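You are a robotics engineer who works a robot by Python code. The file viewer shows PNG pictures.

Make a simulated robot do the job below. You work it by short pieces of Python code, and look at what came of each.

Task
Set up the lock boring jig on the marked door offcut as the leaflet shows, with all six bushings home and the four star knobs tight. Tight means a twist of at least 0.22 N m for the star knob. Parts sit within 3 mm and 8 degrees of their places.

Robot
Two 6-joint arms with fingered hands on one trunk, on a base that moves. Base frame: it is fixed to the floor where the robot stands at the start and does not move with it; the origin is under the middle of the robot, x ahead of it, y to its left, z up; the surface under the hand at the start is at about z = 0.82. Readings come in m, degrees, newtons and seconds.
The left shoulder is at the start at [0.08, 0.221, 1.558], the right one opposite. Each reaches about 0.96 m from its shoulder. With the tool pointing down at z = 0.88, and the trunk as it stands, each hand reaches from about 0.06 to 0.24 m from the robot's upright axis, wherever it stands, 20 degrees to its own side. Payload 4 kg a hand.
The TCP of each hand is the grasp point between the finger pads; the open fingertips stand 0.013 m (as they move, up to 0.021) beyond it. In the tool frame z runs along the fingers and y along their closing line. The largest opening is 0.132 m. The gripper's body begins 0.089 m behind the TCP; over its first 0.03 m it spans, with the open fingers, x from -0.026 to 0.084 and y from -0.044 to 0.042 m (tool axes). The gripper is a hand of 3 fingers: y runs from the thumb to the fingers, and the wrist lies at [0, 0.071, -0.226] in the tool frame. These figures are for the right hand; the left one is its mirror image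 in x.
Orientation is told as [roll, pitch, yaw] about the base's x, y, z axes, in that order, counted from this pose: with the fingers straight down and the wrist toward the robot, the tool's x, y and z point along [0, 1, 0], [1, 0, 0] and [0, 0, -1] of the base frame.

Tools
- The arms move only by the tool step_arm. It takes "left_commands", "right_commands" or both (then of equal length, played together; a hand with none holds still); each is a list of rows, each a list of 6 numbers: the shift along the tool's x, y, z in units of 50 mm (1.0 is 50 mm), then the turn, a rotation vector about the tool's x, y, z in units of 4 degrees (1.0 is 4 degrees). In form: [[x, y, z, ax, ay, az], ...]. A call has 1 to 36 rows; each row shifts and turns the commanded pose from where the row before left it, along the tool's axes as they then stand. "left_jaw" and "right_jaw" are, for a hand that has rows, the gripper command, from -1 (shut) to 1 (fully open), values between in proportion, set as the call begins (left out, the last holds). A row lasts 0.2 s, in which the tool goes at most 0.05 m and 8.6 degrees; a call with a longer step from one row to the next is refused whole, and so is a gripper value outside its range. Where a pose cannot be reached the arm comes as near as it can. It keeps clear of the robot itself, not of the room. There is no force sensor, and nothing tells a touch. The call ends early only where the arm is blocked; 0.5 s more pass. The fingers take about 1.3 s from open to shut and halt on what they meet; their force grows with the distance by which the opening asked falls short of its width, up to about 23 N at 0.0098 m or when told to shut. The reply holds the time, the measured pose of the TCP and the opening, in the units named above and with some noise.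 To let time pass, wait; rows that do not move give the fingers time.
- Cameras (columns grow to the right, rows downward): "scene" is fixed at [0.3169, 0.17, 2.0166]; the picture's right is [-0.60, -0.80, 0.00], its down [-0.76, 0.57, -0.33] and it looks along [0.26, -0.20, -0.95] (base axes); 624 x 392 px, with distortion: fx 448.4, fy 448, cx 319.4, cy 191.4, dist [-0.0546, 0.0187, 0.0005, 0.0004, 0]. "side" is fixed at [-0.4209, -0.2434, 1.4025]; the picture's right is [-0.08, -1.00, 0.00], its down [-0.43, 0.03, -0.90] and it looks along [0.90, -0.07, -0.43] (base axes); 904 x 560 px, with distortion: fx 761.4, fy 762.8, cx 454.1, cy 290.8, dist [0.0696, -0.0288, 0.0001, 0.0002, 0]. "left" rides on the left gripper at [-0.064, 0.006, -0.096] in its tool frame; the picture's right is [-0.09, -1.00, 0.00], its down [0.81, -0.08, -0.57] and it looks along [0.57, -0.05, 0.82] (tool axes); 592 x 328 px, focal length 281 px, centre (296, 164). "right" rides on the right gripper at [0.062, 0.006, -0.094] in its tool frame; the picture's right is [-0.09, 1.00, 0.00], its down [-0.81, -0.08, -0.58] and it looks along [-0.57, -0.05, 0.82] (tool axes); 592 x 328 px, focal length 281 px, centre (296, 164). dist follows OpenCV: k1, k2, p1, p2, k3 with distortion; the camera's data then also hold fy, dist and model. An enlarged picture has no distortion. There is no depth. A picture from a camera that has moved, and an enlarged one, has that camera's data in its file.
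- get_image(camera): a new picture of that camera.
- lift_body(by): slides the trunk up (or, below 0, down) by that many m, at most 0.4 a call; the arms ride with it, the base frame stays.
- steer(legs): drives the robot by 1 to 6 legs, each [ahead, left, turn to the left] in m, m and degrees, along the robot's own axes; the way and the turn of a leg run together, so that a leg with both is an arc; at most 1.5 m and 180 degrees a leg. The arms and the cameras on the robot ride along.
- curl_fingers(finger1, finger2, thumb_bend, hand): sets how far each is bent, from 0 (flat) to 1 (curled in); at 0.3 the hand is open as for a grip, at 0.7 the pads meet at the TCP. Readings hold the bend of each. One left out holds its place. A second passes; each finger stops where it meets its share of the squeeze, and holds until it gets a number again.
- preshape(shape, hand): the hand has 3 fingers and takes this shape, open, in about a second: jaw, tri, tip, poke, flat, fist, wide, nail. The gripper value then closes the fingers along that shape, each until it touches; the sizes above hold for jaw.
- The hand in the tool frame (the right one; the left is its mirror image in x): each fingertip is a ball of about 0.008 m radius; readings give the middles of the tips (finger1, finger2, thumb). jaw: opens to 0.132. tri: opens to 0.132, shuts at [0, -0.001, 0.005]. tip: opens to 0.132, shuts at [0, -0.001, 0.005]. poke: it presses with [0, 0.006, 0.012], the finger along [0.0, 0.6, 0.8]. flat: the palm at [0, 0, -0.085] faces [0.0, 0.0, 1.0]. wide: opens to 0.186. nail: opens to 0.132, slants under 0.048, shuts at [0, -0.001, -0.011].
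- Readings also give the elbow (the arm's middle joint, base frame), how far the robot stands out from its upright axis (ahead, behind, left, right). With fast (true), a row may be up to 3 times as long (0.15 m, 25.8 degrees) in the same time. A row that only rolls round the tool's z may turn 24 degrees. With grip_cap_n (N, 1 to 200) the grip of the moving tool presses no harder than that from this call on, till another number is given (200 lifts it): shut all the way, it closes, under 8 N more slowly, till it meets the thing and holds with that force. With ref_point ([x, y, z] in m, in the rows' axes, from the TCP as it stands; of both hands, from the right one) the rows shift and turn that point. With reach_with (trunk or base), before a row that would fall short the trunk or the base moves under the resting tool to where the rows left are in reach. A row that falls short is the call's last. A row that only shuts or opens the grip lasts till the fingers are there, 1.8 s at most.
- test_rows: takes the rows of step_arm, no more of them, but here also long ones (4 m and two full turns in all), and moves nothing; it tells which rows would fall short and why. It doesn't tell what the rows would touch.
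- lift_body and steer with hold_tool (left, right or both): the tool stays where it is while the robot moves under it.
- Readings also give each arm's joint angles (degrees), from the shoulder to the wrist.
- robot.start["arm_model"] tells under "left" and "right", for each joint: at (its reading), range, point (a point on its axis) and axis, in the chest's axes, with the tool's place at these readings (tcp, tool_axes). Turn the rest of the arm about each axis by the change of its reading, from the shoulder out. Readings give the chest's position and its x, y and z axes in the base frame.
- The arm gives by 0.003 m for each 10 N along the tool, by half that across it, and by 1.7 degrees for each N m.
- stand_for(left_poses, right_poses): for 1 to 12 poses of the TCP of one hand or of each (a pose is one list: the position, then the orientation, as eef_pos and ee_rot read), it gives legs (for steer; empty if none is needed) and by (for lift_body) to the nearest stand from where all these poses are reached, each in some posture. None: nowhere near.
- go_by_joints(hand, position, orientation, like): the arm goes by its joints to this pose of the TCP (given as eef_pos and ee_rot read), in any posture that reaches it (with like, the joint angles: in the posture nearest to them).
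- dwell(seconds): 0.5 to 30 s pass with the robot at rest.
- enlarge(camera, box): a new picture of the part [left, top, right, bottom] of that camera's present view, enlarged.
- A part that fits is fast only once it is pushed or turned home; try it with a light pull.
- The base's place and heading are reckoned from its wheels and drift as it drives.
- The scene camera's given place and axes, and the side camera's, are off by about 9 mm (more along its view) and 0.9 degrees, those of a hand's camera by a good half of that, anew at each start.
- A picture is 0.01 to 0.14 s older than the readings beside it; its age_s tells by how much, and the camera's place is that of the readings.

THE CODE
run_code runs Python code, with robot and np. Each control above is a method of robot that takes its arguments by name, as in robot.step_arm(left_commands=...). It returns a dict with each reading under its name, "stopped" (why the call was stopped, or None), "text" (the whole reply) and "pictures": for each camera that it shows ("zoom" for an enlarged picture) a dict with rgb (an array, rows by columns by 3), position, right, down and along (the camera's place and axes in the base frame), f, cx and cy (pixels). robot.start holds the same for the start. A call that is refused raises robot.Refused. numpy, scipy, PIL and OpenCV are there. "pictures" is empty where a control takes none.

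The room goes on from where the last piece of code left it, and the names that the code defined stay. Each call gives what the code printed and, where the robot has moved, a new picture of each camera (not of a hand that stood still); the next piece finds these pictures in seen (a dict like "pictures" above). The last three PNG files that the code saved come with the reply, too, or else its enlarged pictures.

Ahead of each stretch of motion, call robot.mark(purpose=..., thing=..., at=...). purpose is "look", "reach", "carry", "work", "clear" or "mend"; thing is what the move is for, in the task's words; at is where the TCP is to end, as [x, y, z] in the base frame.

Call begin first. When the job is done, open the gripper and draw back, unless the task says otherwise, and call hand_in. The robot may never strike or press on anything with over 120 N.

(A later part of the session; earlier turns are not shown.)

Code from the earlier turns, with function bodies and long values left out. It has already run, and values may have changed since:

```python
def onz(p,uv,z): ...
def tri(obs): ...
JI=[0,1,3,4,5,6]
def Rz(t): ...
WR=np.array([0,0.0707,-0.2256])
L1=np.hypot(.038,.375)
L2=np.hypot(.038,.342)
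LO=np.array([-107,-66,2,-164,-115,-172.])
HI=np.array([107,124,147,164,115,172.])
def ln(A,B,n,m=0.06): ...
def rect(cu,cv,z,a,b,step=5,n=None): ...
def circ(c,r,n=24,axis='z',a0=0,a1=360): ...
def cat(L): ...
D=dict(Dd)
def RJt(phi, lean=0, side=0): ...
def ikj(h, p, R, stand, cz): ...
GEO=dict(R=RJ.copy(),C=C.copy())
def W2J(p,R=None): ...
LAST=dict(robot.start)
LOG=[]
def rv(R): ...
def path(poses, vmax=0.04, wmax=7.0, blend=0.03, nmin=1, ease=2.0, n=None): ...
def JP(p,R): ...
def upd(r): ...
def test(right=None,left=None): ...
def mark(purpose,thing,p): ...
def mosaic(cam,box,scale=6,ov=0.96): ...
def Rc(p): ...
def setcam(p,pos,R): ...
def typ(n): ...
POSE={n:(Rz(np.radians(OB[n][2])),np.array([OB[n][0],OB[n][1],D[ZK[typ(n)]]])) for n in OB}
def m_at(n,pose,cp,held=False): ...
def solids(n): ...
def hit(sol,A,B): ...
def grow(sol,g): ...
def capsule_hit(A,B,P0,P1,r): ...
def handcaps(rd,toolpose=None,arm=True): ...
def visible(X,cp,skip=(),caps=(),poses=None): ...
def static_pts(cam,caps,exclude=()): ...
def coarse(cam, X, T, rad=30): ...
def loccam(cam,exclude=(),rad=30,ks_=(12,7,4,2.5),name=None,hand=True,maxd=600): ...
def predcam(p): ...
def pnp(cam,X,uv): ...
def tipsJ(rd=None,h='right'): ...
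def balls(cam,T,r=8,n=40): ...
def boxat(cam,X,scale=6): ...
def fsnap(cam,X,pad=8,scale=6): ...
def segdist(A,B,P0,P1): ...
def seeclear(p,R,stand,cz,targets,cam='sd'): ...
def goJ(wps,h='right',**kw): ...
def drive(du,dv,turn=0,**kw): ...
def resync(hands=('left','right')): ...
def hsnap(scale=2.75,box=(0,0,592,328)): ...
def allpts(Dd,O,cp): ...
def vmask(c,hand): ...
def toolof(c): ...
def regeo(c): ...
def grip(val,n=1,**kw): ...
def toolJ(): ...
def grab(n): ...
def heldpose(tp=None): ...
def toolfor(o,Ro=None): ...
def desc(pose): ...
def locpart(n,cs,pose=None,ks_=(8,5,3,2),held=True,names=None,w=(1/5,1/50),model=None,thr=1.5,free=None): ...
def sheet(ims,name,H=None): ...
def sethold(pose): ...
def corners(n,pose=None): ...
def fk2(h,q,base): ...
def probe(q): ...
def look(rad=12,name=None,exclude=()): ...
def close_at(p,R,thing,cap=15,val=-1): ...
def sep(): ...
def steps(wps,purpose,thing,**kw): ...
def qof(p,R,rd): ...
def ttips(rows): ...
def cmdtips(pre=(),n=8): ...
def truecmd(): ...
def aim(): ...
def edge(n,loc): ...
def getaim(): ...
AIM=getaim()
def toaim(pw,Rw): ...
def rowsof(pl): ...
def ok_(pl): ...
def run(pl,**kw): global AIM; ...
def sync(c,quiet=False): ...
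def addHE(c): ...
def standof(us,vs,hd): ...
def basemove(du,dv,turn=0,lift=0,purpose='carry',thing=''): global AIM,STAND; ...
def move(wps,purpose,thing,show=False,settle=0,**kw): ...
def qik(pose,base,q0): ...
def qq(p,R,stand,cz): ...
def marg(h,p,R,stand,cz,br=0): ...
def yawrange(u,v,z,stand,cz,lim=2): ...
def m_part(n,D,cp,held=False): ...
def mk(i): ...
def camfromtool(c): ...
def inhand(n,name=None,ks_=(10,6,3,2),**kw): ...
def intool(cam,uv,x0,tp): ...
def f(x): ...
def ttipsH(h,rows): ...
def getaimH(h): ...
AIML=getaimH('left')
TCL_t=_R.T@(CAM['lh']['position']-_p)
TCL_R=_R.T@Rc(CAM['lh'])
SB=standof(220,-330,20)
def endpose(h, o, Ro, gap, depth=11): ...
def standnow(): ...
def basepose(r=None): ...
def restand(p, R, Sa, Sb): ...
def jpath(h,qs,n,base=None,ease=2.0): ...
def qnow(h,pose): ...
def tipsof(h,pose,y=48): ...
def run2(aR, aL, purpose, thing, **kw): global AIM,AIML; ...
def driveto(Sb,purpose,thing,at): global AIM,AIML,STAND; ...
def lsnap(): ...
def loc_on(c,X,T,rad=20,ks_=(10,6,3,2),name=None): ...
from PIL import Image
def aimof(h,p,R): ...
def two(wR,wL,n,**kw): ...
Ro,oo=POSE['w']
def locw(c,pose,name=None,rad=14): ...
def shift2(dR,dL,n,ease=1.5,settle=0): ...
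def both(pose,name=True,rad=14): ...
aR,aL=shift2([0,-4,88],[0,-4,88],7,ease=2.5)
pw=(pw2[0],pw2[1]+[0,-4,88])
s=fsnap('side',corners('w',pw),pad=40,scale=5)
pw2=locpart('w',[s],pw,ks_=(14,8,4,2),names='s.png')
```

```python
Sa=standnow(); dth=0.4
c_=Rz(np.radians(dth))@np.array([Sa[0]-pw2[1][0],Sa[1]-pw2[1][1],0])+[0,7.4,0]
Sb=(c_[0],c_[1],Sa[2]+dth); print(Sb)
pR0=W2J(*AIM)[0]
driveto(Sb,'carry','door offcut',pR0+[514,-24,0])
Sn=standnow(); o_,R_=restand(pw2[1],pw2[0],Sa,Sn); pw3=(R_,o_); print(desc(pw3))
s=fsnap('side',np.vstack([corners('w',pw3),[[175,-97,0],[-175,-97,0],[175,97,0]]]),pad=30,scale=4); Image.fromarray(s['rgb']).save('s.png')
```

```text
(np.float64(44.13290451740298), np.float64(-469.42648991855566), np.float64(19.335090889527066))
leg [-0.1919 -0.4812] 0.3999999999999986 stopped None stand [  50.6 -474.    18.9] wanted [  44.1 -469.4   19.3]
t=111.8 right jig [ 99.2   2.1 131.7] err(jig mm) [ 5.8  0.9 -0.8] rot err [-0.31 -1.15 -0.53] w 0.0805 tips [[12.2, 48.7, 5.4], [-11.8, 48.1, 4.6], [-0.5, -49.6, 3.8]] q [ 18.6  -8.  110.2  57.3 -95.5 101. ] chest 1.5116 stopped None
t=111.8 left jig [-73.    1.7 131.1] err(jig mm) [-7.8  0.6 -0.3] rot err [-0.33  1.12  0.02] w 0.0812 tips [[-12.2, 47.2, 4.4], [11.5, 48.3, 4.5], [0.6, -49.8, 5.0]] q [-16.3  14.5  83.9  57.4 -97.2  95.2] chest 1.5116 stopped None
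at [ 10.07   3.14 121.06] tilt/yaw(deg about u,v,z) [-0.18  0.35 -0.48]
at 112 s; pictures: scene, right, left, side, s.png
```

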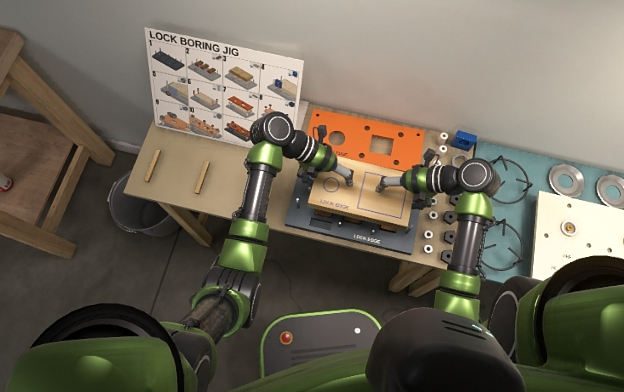

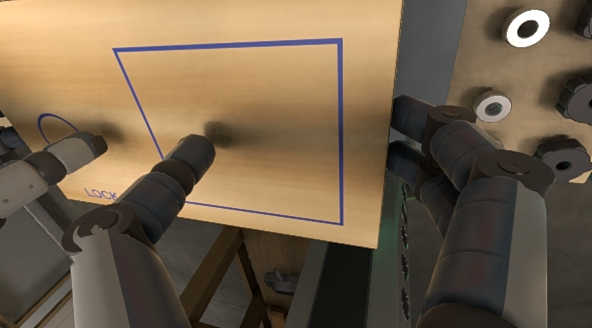

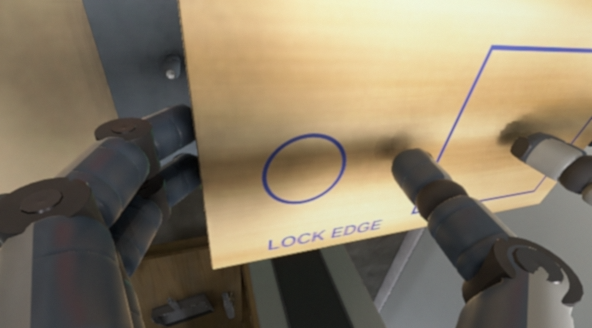

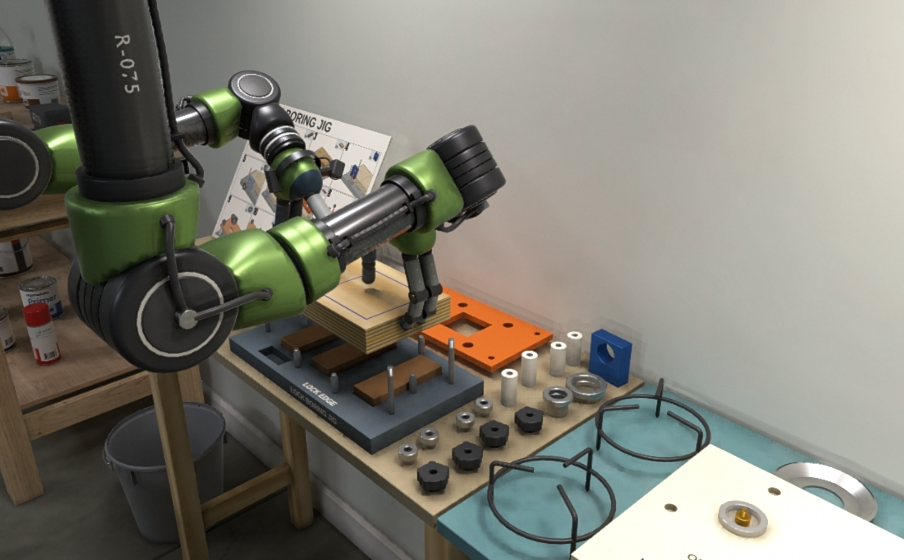

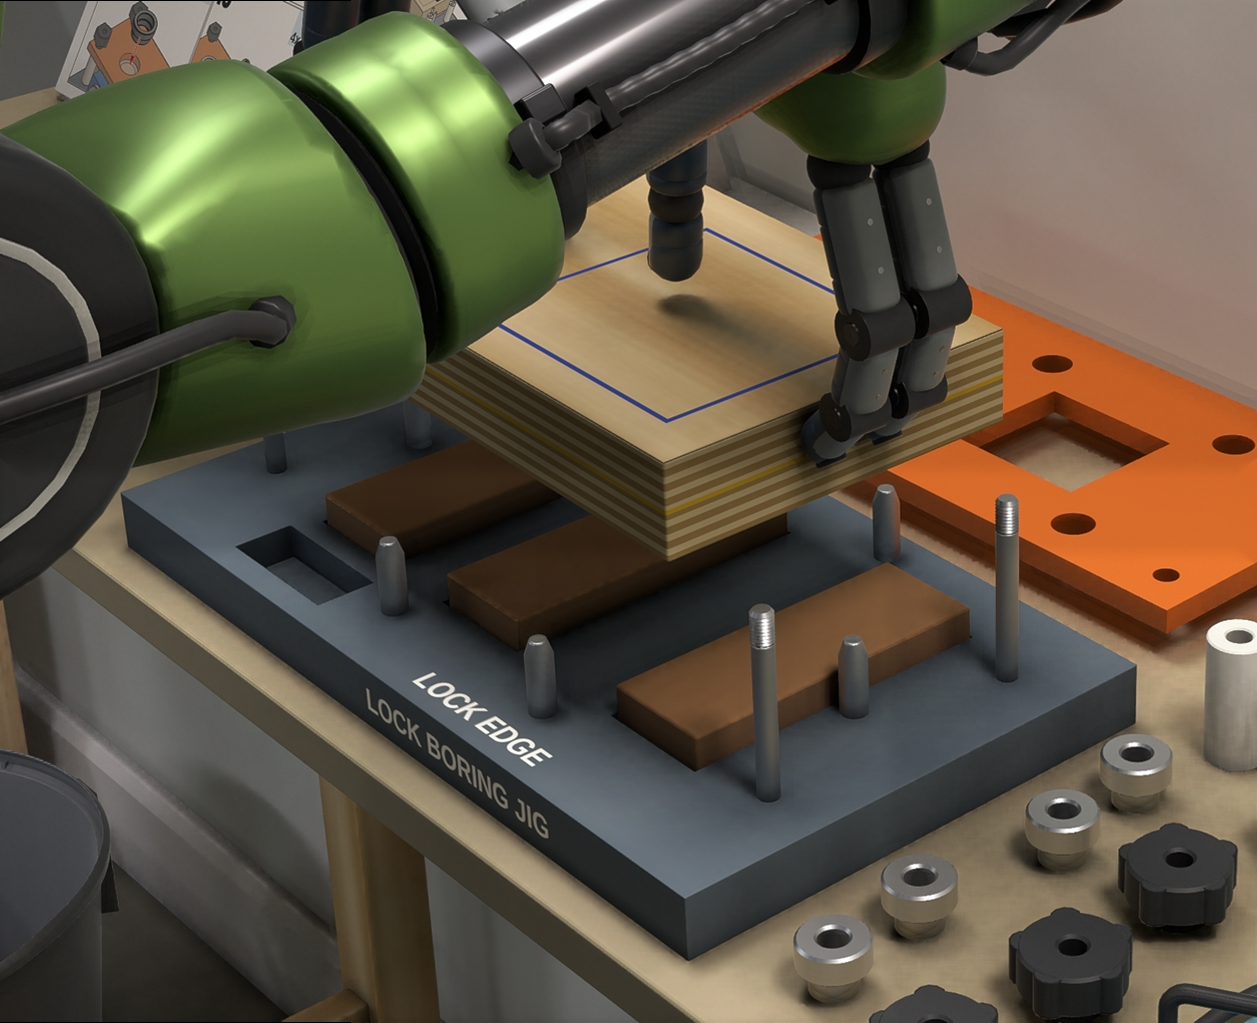

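```python
def wpose(pw,ks_=(16,9,5,3,2),name='s.png'):
    X=corners('w',pw); s=fsnap('side',X,pad=15,scale=6); t=fsnap('scene',X,pad=15,scale=6)
    def model(cp):
        L=rect(0,0,0,D['wL'],D['wW'],n=(40,25))
        a,b=249.8,139.8; c=[(-a/2,-b/2),(a/2,-b/2),(a/2,b/2),(-a/2,b/2)]; vis=[cp[1]<-b/2,cp[0]>a/2,cp[1]>b/2,cp[0]<-a/2]
        L+=[ln((*c[i],0),(*c[i],-35),6,0.1) for i in range(4) if vis[i]!=vis[i-1]]
        L+=[ln((*c[i],-D['wH']),(*c[(i+1)%4],-D['wH']),20) for i in range(4) if vis[i]]
        for g in(1,-1): L+=rect((D['wr0']+D['wr1'])/2,(D['wr2']+D['wr3'])/2,0,D['wr1']-D['wr0']+2*g*D['wlw'],D['wr3']-D['wr2']+2*g*D['wlw'],n=(14,14))+[circ((D['wcu'],D['wcv'],0),D['wcr']+g*D['wlw'],20)]
        return cat(L)
    p1=locpart('w',[s,t],pw,ks_=ks_); p2=locpart('w',[s,t],p1,ks_=(3,2),names=name,model=model); return p1,p2
p1,p2=wpose(pw3,ks_=(30,16,9,5,3,2))
```

```text
w at [  7.64   5.28 122.19] tilt/yaw(deg about u,v,z) [ 0.12  0.26 -0.44] ['32/77 med 1.15', '125/143 med 0.22'] sd [0.06 0.06 0.13 0.87 1.07 0.5 ]
w at [  7.85   5.48 121.84] tilt/yaw(deg about u,v,z) [-0.02 -0.18 -0.62] ['80/127 med 0.49', '251/278 med 0.35'] sd [0.04 0.05 0.1  0.64 1.08 0.54]
at 112 s; pictures: s.png
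```

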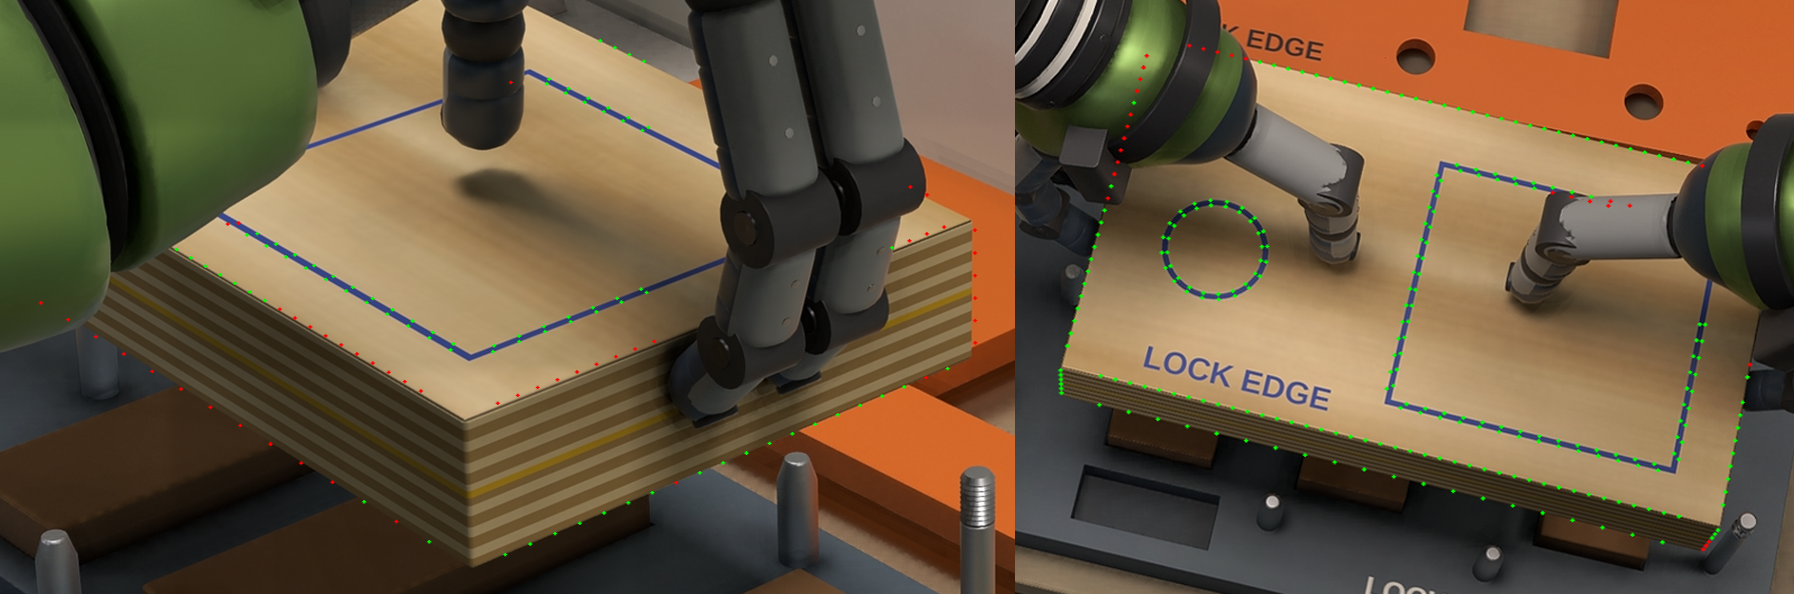

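```python
def rigid2(old,new,n,ease=2.0,settle=1,mid=None):
    out=[]
    for A in (AIM,AIML):
        p,R=W2J(*A); wp=[A]
        for nw in ([mid] if mid else [])+[new]:
            dR=nw[0]@old[0].T; wp.append(JP(nw[1]+dR@(p-old[1]),dR@R))
        a=path(wp,n=n,ease=ease); out.append(a+[a[-1]]*settle)
    return out
cur=(Rz(np.radians(-0.53)),np.array([7.75,5.4,122.0]))
new=(np.eye(3),np.array([0,7.4,69.0]))
aR,aL=rigid2(cur,new,6,mid=(np.eye(3),np.array([0.5,7.3,95.0])))
r=run2(aR,aL,'carry','door offcut')
p1,p2=wpose(new,ks_=(16,9,5,3,2))
```

```text
t=113.7 right jig [92.7  7.  79. ] err(jig mm) [ 7.   3.  -0.5] rot err [-0.11 -0.95 -0.62] w 0.0797 tips [[12.2, 48.7, 5.4], [-11.8, 48.1, 4.6], [-0.5, -49.6, 3.8]] q [ 17.4  -7.6 101.   56.9 -90.1  94. ] chest 1.5116 stopped None
t=113.7 left jig [-79.9   2.8  77. ] err(jig mm) [-7.   0.4 -1.4] rot err [-0.05  0.92  0.18] w 0.0812 tips [[-12.2, 47.2, 4.4], [11.5, 48.3, 4.5], [0.6, -49.8, 5.0]] q [-15.4  14.8  74.6  56.8 -92.6  87.3] chest 1.5116 stopped None
w at [ 0.13  7.36 69.93] tilt/yaw(deg about u,v,z) [0.37 0.21 0.26] ['42/81 med 0.44', '111/144 med 0.23'] sd [0.05 0.05 0.11 0.91 0.91 0.52]
w at [ 0.22  7.33 69.71] tilt/yaw(deg about u,v,z) [-0.12  0.03  0.14] ['95/157 med 0.51', '249/277 med 0.38'] sd [0.04 0.03 0.04 0.72 0.45 0.48]
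at 114 s; pictures: scene, right, left, side, s.png
```

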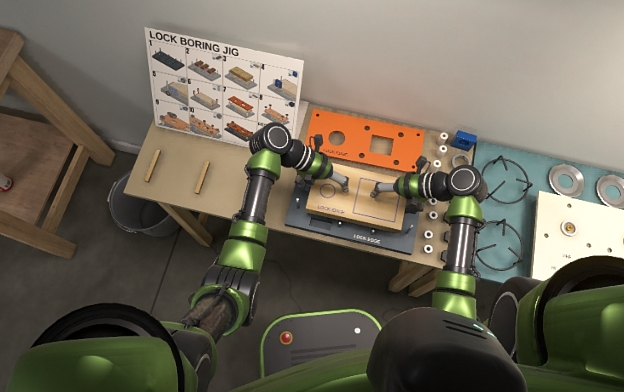

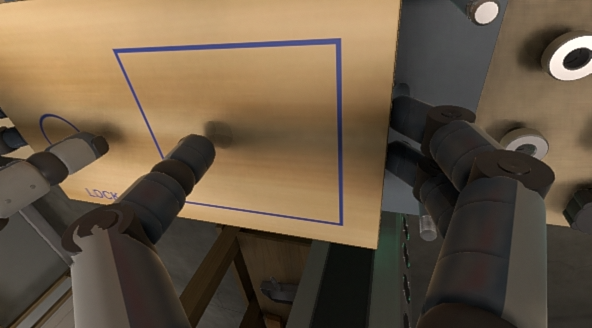

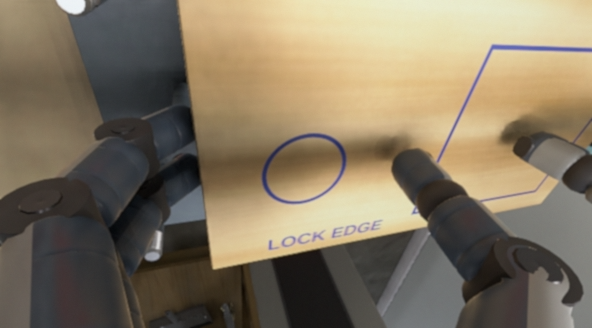

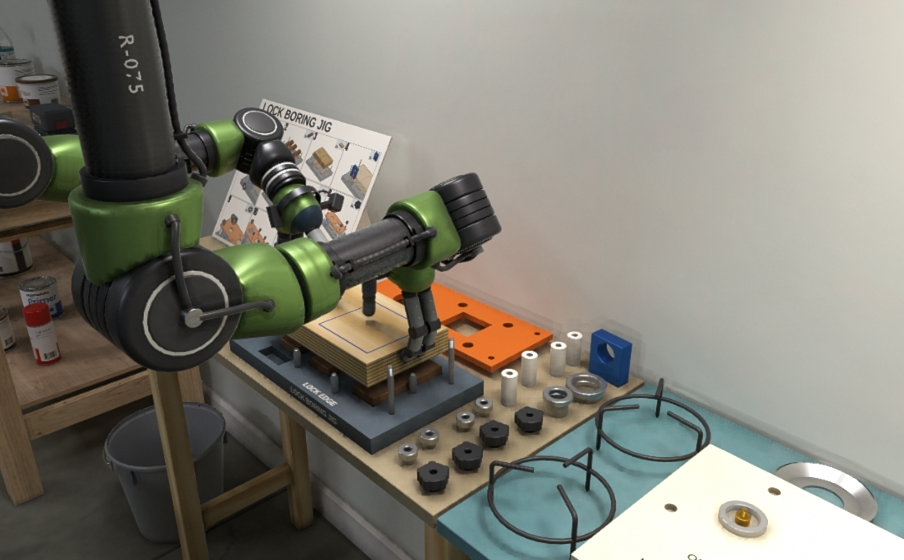

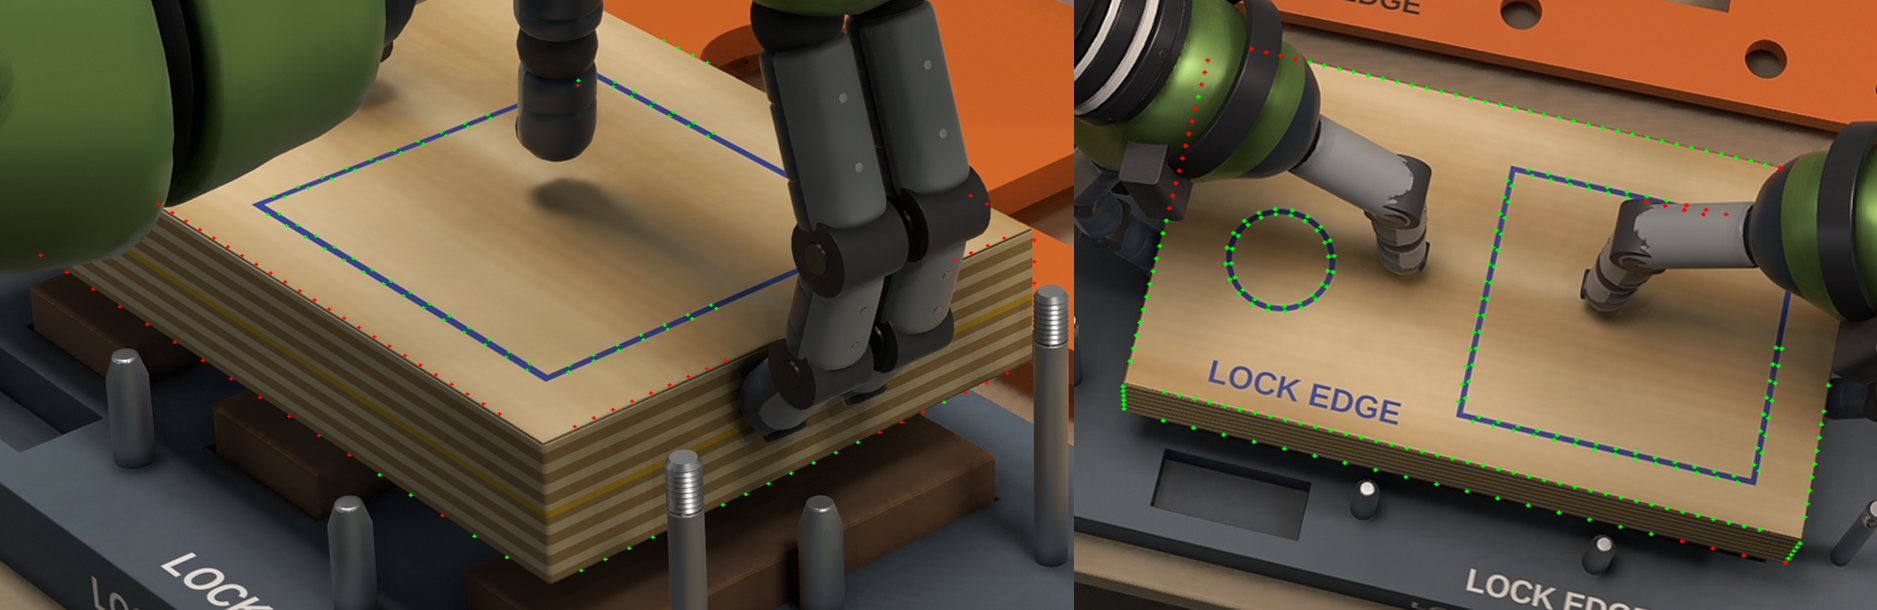

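```python
aR,aL=shift2([-0.2,-0.1,-25],[-0.2,0.1,-25],6,ease=2,settle=1)
r=run2(aR,aL,'carry','door offcut')
p1,p2=wpose((np.eye(3),np.array([0,7.4,46.5])),ks_=(12,9,5,3,2))
```

```text
t=115.7 right jig [92.9  6.3 55.9] err(jig mm) [7.4 2.4 1.4] rot err [-0.21 -1.36 -0.19] w 0.0797 tips [[12.2, 48.7, 5.4], [-11.8, 48.1, 4.6], [-0.5, -49.6, 3.8]] q [ 17.2  -7.   96.6  56.6 -88.1  91. ] chest 1.5111 stopped None
t=115.7 left jig [-81.    2.4  53.4] err(jig mm) [-7.9 -0.1 -0. ] rot err [-0.15  1.22  0.15] w 0.0802 tips [[-12.2, 47.2, 4.4], [11.5, 46.9, 4.3], [0.6, -49.8, 5.0]] q [-15.4  15.6  69.4  56.6 -90.2  83.7] chest 1.5111 stopped None
w at [-0.01  7.13 47.32] tilt/yaw(deg about u,v,z) [0.29 0.03 0.38] ['38/70 med 0.24', '129/143 med 0.24'] sd [0.06 0.05 0.09 0.86 0.77 0.49]
w at [ 0.09  7.23 47.14] tilt/yaw(deg about u,v,z) [ 0.07 -0.22  0.28] ['102/144 med 0.55', '254/277 med 0.31'] sd [0.04 0.03 0.04 0.75 0.43 0.41]
at 116 s; pictures: scene, right, left, side, s.png
```

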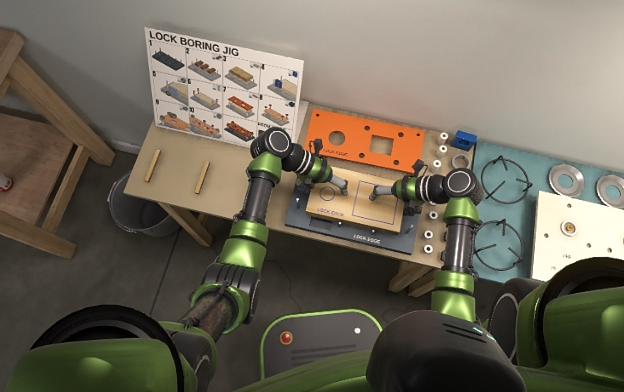

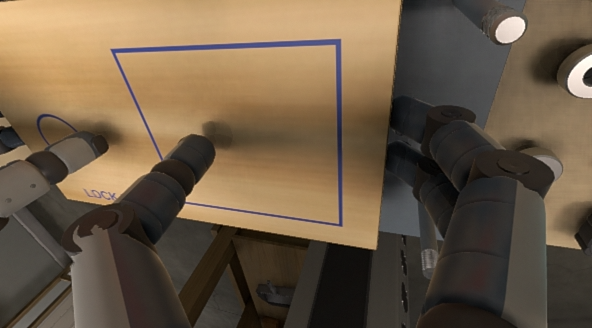

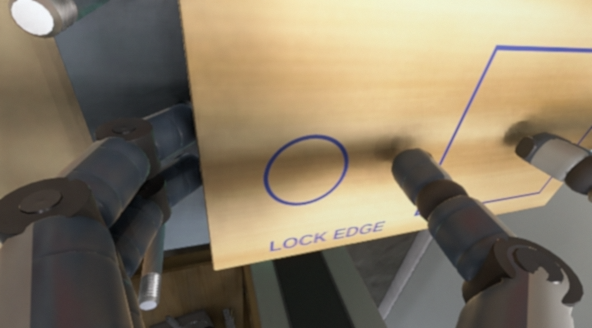

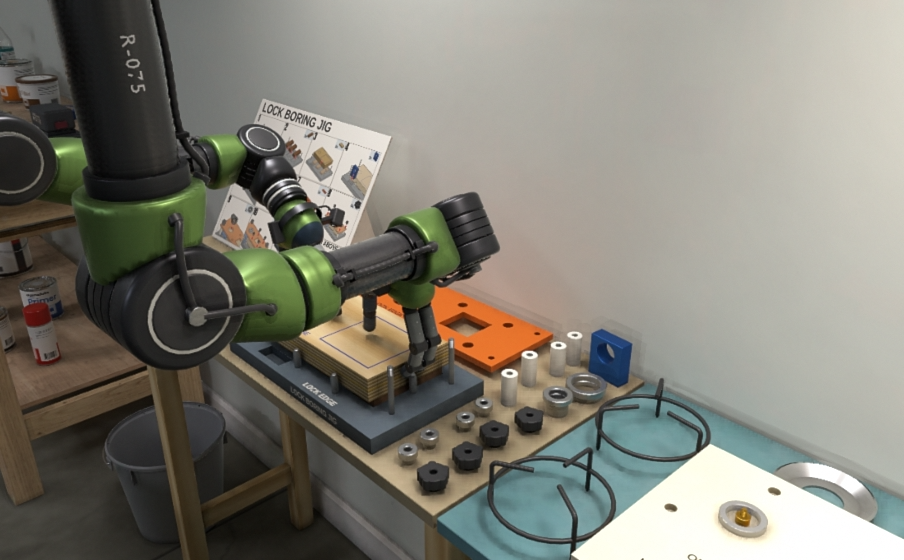

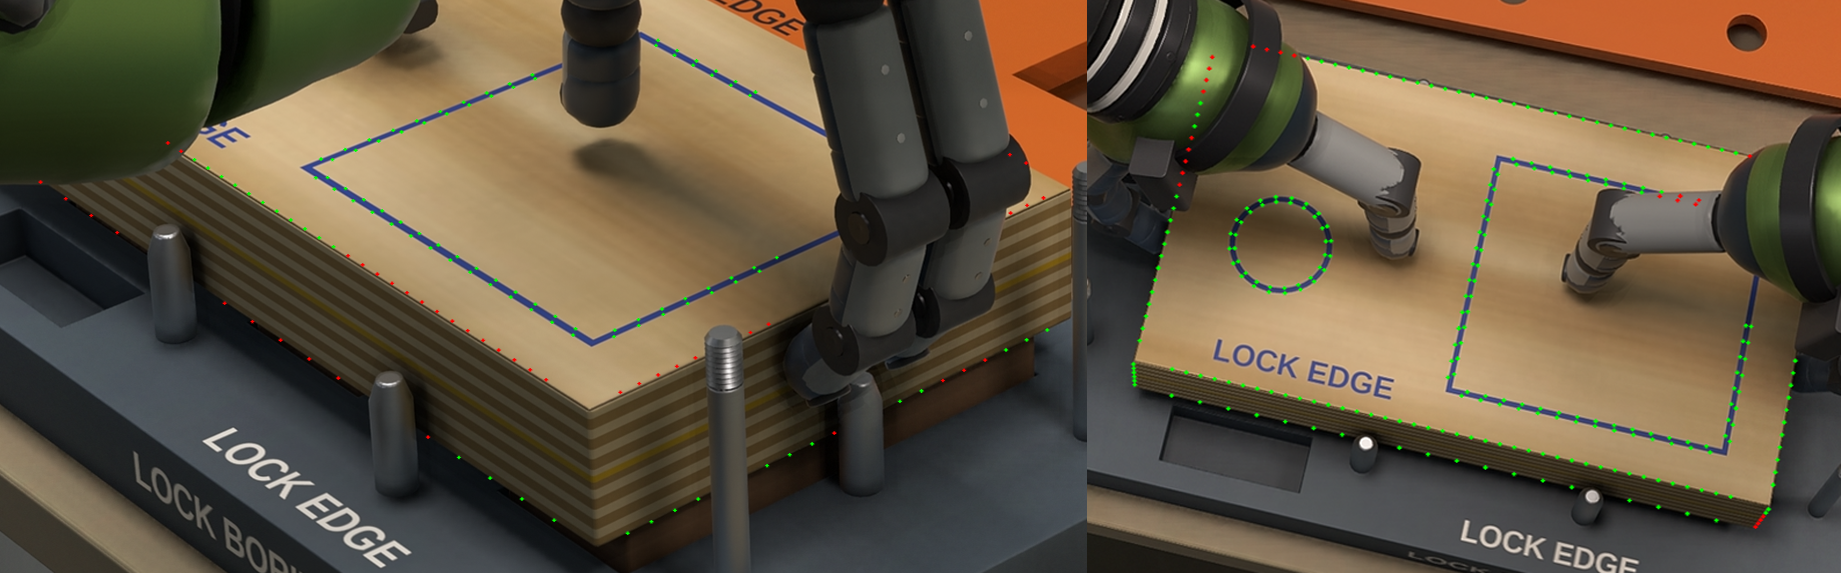

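```python
POSE['w']=(Rz(np.radians(0.28)),np.array([0.05,7.2,46.6]))
print('LO',LO,'HI',HI,'JI',JI,L1,L2,WR)
st=robot.start
print('start left',st['left_eef_pos'],st['left_ee_rot'],st['left_joint angles'],st['chest position'],'right',st['right_joint angles'])
print([ (l['time'],np.round(np.array(l['left_joint angles'])[JI]).tolist()) for l in LOG[::12]])
print(LAST['trunk travel left (down, up)'])
Sn=standnow(); print(Sn)
for cz in (1.45,1.51,1.585):
  for lean in (38,45,52,60,70,80,90):
    out=[]
    for p,ph in (((263.6,258,22),-94.7),((-80,-78,32),-90)):
        R=Rz(np.radians(ph+90))@RJt(-90,lean); S=ikj('right',p,R,Sn,cz)
        out.append([(s[0].round(0).tolist(),round(s[1])) for s in S])
    print(cz,lean,'pick',out[0],'\n      place',out[1])
```

```text
LO [-107.  -66.    2. -164. -115. -172.] HI [107. 124. 147. 164. 115. 172.] JI [0, 1, 3, 4, 5, 6] 0.3769204160031664 0.34410463524922186 [ 0.      0.0707 -0.2256]
start left [0.5631, -0.0731, 0.9869] [0.1, 0.0, 0.0] [-27.9, 46.7, 0.0, 30.1, 18.9, -112.1, 29.4] [0.0035, -0.0026, 1.5574] right [63.2, 10.8, 0.0, 80.8, -37.1, -108.1, -69.8]
[(3.6, [32.0, 49.0, 26.0, 19.0, -110.0, 28.0]), (25.7, [32.0, 48.0, 26.0, 19.0, -110.0, 28.0]), (48.6, [32.0, 48.0, 27.0, 19.0, -110.0, 28.0]), (70.1, [32.0, 48.0, 27.0, 19.0, -110.0, 28.0]), (115.7, [-15.0, 16.0, 69.0, 57.0, -90.0, 84.0])]
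[-0.764, 0.076]
(np.float64(51.81207711229769), np.float64(-475.5044364105681), np.float64(18.898608269455966))
1.45 38 pick [([30.0, 12.0, 77.0, 49.0, -66.0, 57.0], 49), ([30.0, 12.0, 77.0, -131.0, 66.0, -123.0], 33)] 
      place [([-46.0, -17.0, 109.0, -14.0, -41.0, 147.0], 25), ([-46.0, -17.0, 109.0, 166.0, 41.0, -33.0], -2)]
1.45 45 pick [([30.0, 9.0, 78.0, 54.0, -60.0, 49.0], 55), ([30.0, 9.0, 78.0, -126.0, 60.0, -131.0], 38)] 
      place [([-50.0, -18.0, 107.0, -28.0, -36.0, 156.0], 16), ([-50.0, -18.0, 107.0, 152.0, 36.0, -24.0], 12)]
1.45 52 pick [([30.0, 6.0, 77.0, 60.0, -55.0, 39.0], 60), ([30.0, 6.0, 77.0, -120.0, 55.0, -141.0], 31)] 
      place [([-54.0, -18.0, 103.0, -44.0, -34.0, 168.0], 4), ([-54.0, -18.0, 103.0, 136.0, 34.0, -12.0], 28)]
1.45 60 pick [([31.0, 5.0, 75.0, 69.0, -50.0, 25.0], 65), ([31.0, 5.0, 75.0, -111.0, 50.0, -155.0], 17)] 
      place [([-58.0, -18.0, 99.0, -63.0, -34.0, -177.0], -5), ([-58.0, -18.0, 99.0, 117.0, 34.0, 3.0], 47)]
1.45 70 pick [([31.0, 4.0, 69.0, 85.0, -47.0, 4.0], 67), ([31.0, 4.0, 69.0, -95.0, 47.0, -176.0], -4)] 
      place [([-61.0, -17.0, 91.0, -85.0, -37.0, -162.0], 10), ([-61.0, -17.0, 91.0, 95.0, 37.0, 18.0], 46)]
1.45 80 pick [([31.0, 6.0, 60.0, 102.0, -49.0, -19.0], 58), ([31.0, 6.0, 60.0, -78.0, 49.0, 161.0], 11)] 
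      place [([-64.0, -14.0, 83.0, -103.0, -43.0, -150.0], 22), ([-64.0, -14.0, 83.0, 77.0, 43.0, 30.0], 43)]
1.45 90 pick [([31.0, 10.0, 46.0, 117.0, -56.0, -42.0], 44), ([31.0, 10.0, 46.0, -63.0, 56.0, 138.0], 34)] 
      place [([-65.0, -11.0, 72.0, -117.0, -51.0, -141.0], 31), ([-65.0, -11.0, 72.0, 63.0, 51.0, 39.0], 42)]
1.51 38 pick [([30.0, 14.0, 63.0, 54.0, -59.0, 48.0], 56), ([30.0, 14.0, 63.0, -126.0, 59.0, -132.0], 38)] 
      place [([-46.0, -15.0, 98.0, -17.0, -31.0, 151.0], 21), ([-46.0, -15.0, 98.0, 163.0, 31.0, -29.0], 1)]
1.51 45 pick [([30.0, 12.0, 64.0, 60.0, -54.0, 38.0], 61), ([30.0, 12.0, 64.0, -120.0, 54.0, -142.0], 30)] 
      place [([-50.0, -16.0, 95.0, -36.0, -28.0, 166.0], 6), ([-50.0, -16.0, 95.0, 144.0, 28.0, -14.0], 20)]
1.51 52 pick [([30.0, 10.0, 62.0, 68.0, -50.0, 26.0], 60), ([30.0, 10.0, 62.0, -112.0, 50.0, -154.0], 18)] 
      place [([-54.0, -16.0, 91.0, -57.0, -28.0, -177.0], -5), ([-54.0, -16.0, 91.0, 123.0, 28.0, 3.0], 41)]
1.51 60 pick [([31.0, 9.0, 58.0, 80.0, -47.0, 10.0], 56), ([31.0, 9.0, 58.0, -100.0, 47.0, -170.0], 2)] 
      place [([-58.0, -15.0, 85.0, -78.0, -31.0, -160.0], 12), ([-58.0, -15.0, 85.0, 102.0, 31.0, 20.0], 49)]
1.51 70 pick [([31.0, 10.0, 50.0, 97.0, -47.0, -14.0], 48), ([31.0, 10.0, 50.0, -83.0, 47.0, 166.0], 6)] 
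      place [([-61.0, -12.0, 77.0, -98.0, -37.0, -144.0], 28), ([-61.0, -12.0, 77.0, 82.0, 37.0, 36.0], 46)]
1.51 80 pick [([31.0, 16.0, 33.0, 115.0, -54.0, -40.0], 31), ([31.0, 16.0, 33.0, -65.0, 54.0, 140.0], 31)] 
      place [([-64.0, -9.0, 66.0, -113.0, -47.0, -135.0], 37), ([-64.0, -9.0, 66.0, 67.0, 47.0, 45.0], 43)]
1.51 90 pick [] 
      place [([-65.0, -3.0, 51.0, -125.0, -57.0, -127.0], 39), ([-65.0, -3.0, 51.0, 55.0, 57.0, 53.0], 42)]
1.585 38 pick [([30.0, 23.0, 36.0, 66.0, -49.0, 27.0], 34), ([30.0, 23.0, 36.0, -114.0, 49.0, -153.0], 19)] 
      place [([-46.0, -11.0, 81.0, -28.0, -19.0, 163.0], 9), ([-46.0, -11.0, 81.0, 152.0, 19.0, -17.0], 12)]
1.585 45 pick [([30.0, 21.0, 34.0, 75.0, -46.0, 15.0], 32), ([30.0, 21.0, 34.0, -105.0, 46.0, -165.0], 7)] 
      place [([-50.0, -11.0, 77.0, -58.0, -19.0, -170.0], 2), ([-50.0, -11.0, 77.0, 122.0, 19.0, 10.0], 42)]
1.585 52 pick [([30.0, 22.0, 29.0, 87.0, -45.0, -2.0], 27), ([30.0, 22.0, 29.0, -93.0, 45.0, 178.0], -6)] 
      place [([-54.0, -10.0, 72.0, -83.0, -23.0, -148.0], 24), ([-54.0, -10.0, 72.0, 97.0, 23.0, 32.0], 53)]
1.585 60 pick [] 
      place [([-58.0, -8.0, 65.0, -102.0, -31.0, -132.0], 40), ([-58.0, -8.0, 65.0, 78.0, 31.0, 48.0], 49)]
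1.585 70 pick [] 
      place [([-61.0, -3.0, 52.0, -117.0, -42.0, -121.0], 46), ([-61.0, -3.0, 52.0, 63.0, 42.0, 59.0], 46)]
1.585 80 pick [] 
      place [([-64.0, 7.0, 28.0, -128.0, -58.0, -111.0], 26), ([-64.0, 7.0, 28.0, 52.0, 58.0, 69.0], 26)]
1.585 90 pick [] 
      place []
at 116 s; pictures: none, as the robot has not moved
```

```python
X=np.array([[190,140,-23],[420,140,-23],[190,290,45],[420,290,45]])
s=fsnap('side',X,pad=15,scale=6); t=fsnap('scene',X,pad=15,scale=6)
Image.fromarray(s['rgb']).save('s.png'); Image.fromarray(t['rgb']).save('t.png'); print(s['rgb'].shape,t['rgb'].shape)
cR=hsnap(); Image.fromarray(cR['rgb']).save('a.png')
```

```text
(1102, 1462, 3) (613, 741, 3)
at 116 s; pictures: s.png, t.png, a.png
```

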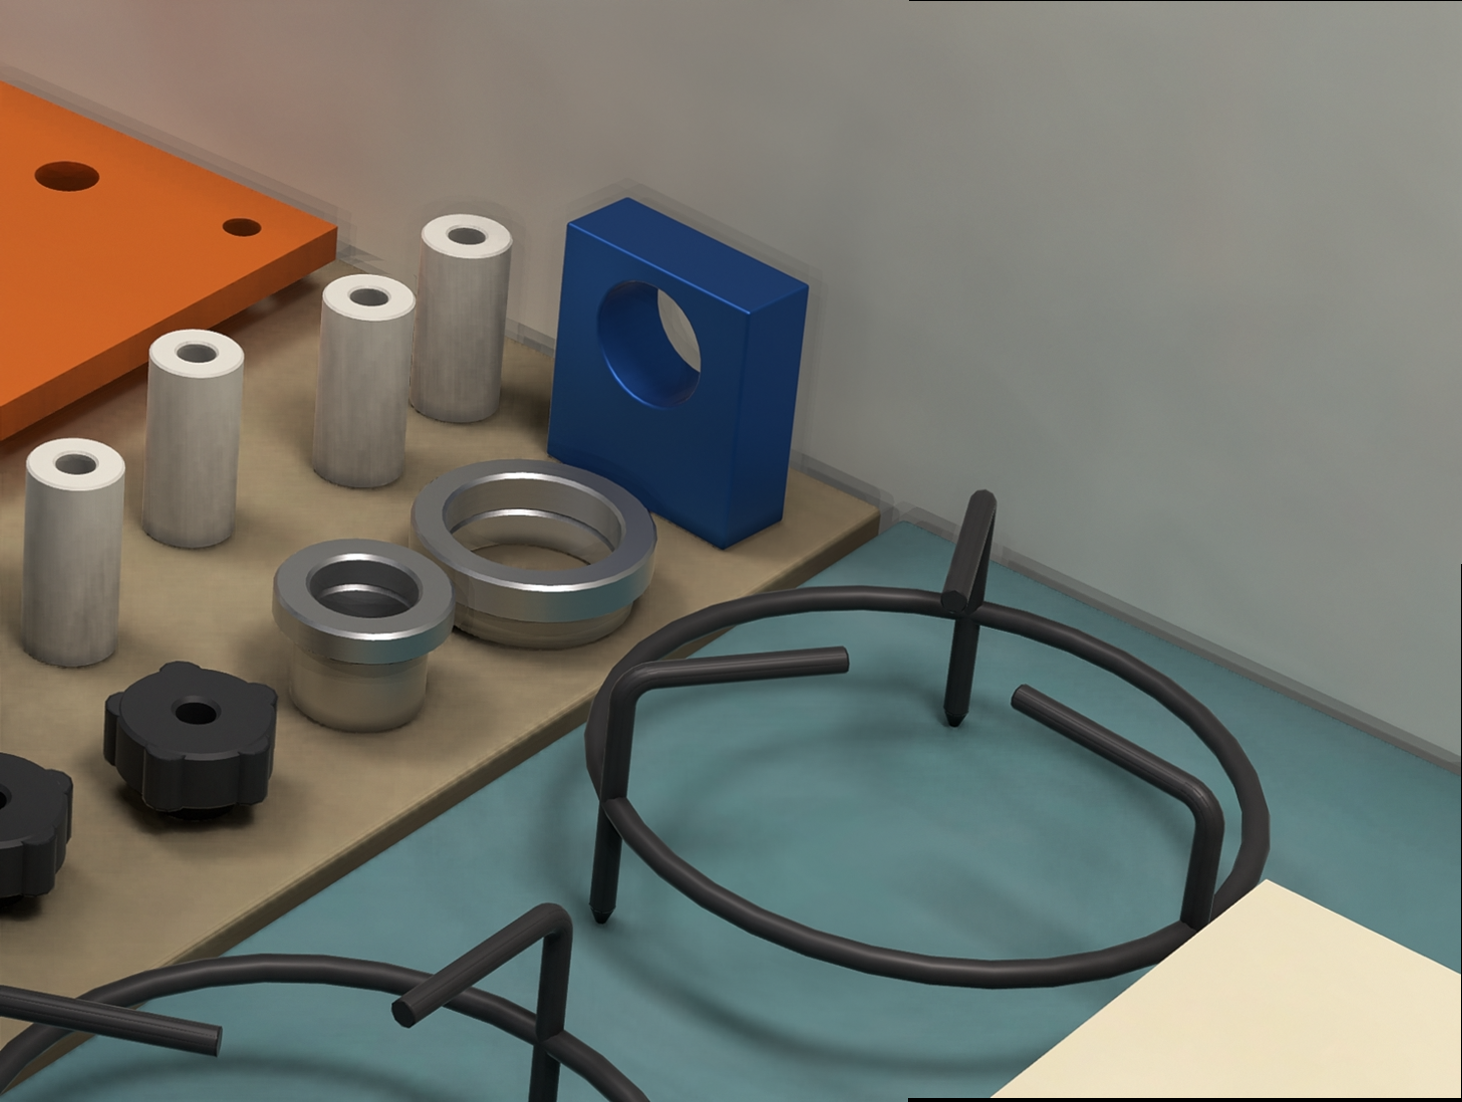

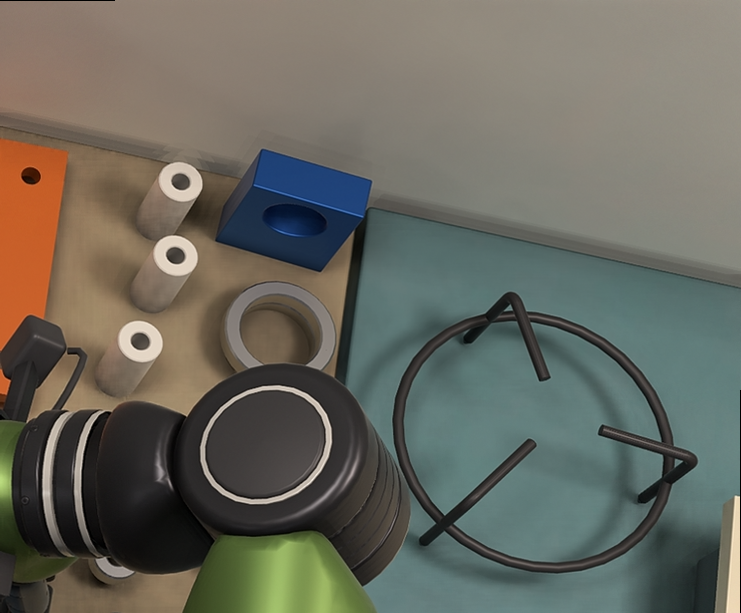

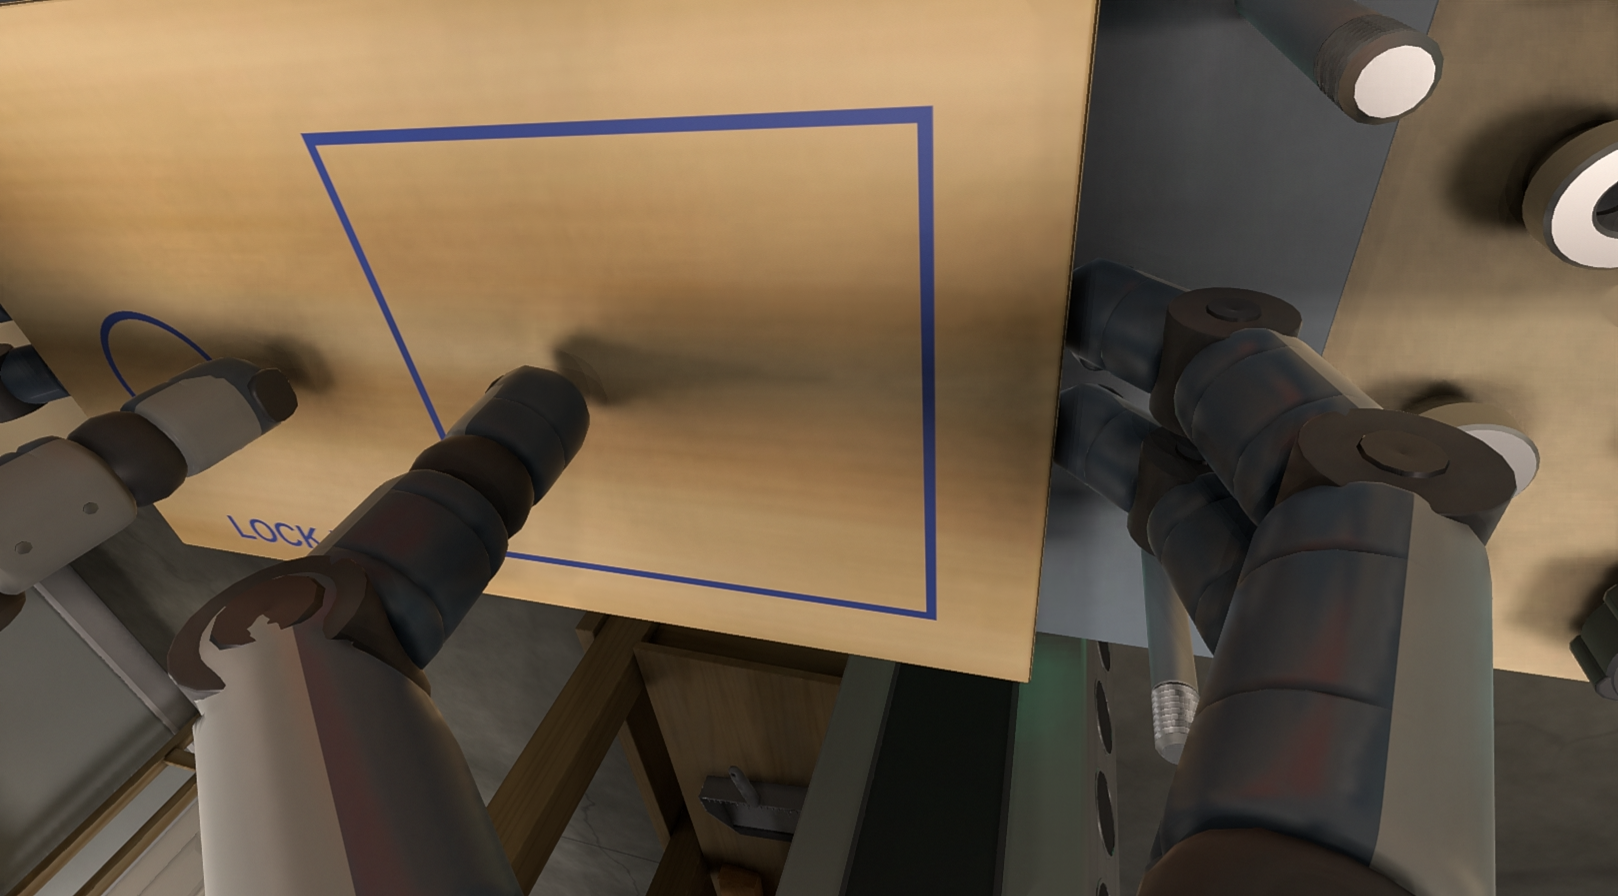

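```python
tp=toolof(cR)
for nm,uv,x0 in [('thumb tip',(535,415),0),('thumb dip',(470,492),0),('thumb pip',(268,607),11),('thumb pip c',(300,650),0),('f1 dip',(1232,310),21.5),('f1 pip',(1402,455),23.5),('f1 tip',(1105,315),12)]:
    print(nm,intool(cR,np.array(uv,float),x0,tp))
for nm,a,b in [('corner A',(632,675),(452,516)),('corner B',(985,500),(512,298)),('corner C',(1208,805),(692,460)),('foot A',(600,918),(424,542)),('foot B',(956,722),(468,341))]:
    print(nm,tri([(s,a),(t,b)]))
print('ring left',onz(t,np.array([399,420.]),3),onz(t,np.array([420,362.]),3))
```

```text
thumb tip [  0.  -49.9   6.9]
thumb dip [  0.  -53.9 -14.6]
thumb pip [ 11.  -60.8 -48.2]
thumb pip c [  0.  -64.5 -44.7]
f1 dip [ 21.5  55.6 -17.5]
f1 pip [ 23.5  54.7 -52.3]
f1 tip [12.  47.1  2.9]
corner A (array([354.867 , 111.0938,  33.9161]), [5.251801031869726, 5.2518010318696655])
corner B (array([367.6672, 225.5125,  35.0043]), [0.30947300501575287, 0.30947300501589303])
corner C (array([459.4597, 161.2663,  35.4283]), [0.10367582857495986, 0.1036758285750352])
foot A (array([357.5476, 113.1553, -22.1759]), [0.7509079108011245, 0.7509079108011243])
foot B (array([367.7772, 226.8637, -22.4448]), [0.2663869478494809, 0.2663869478495558])
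ring left [330.8739 163.5467   3.    ] [337.5043 196.8796   3.    ]
at 116 s; pictures: none, as the robot has not moved
```

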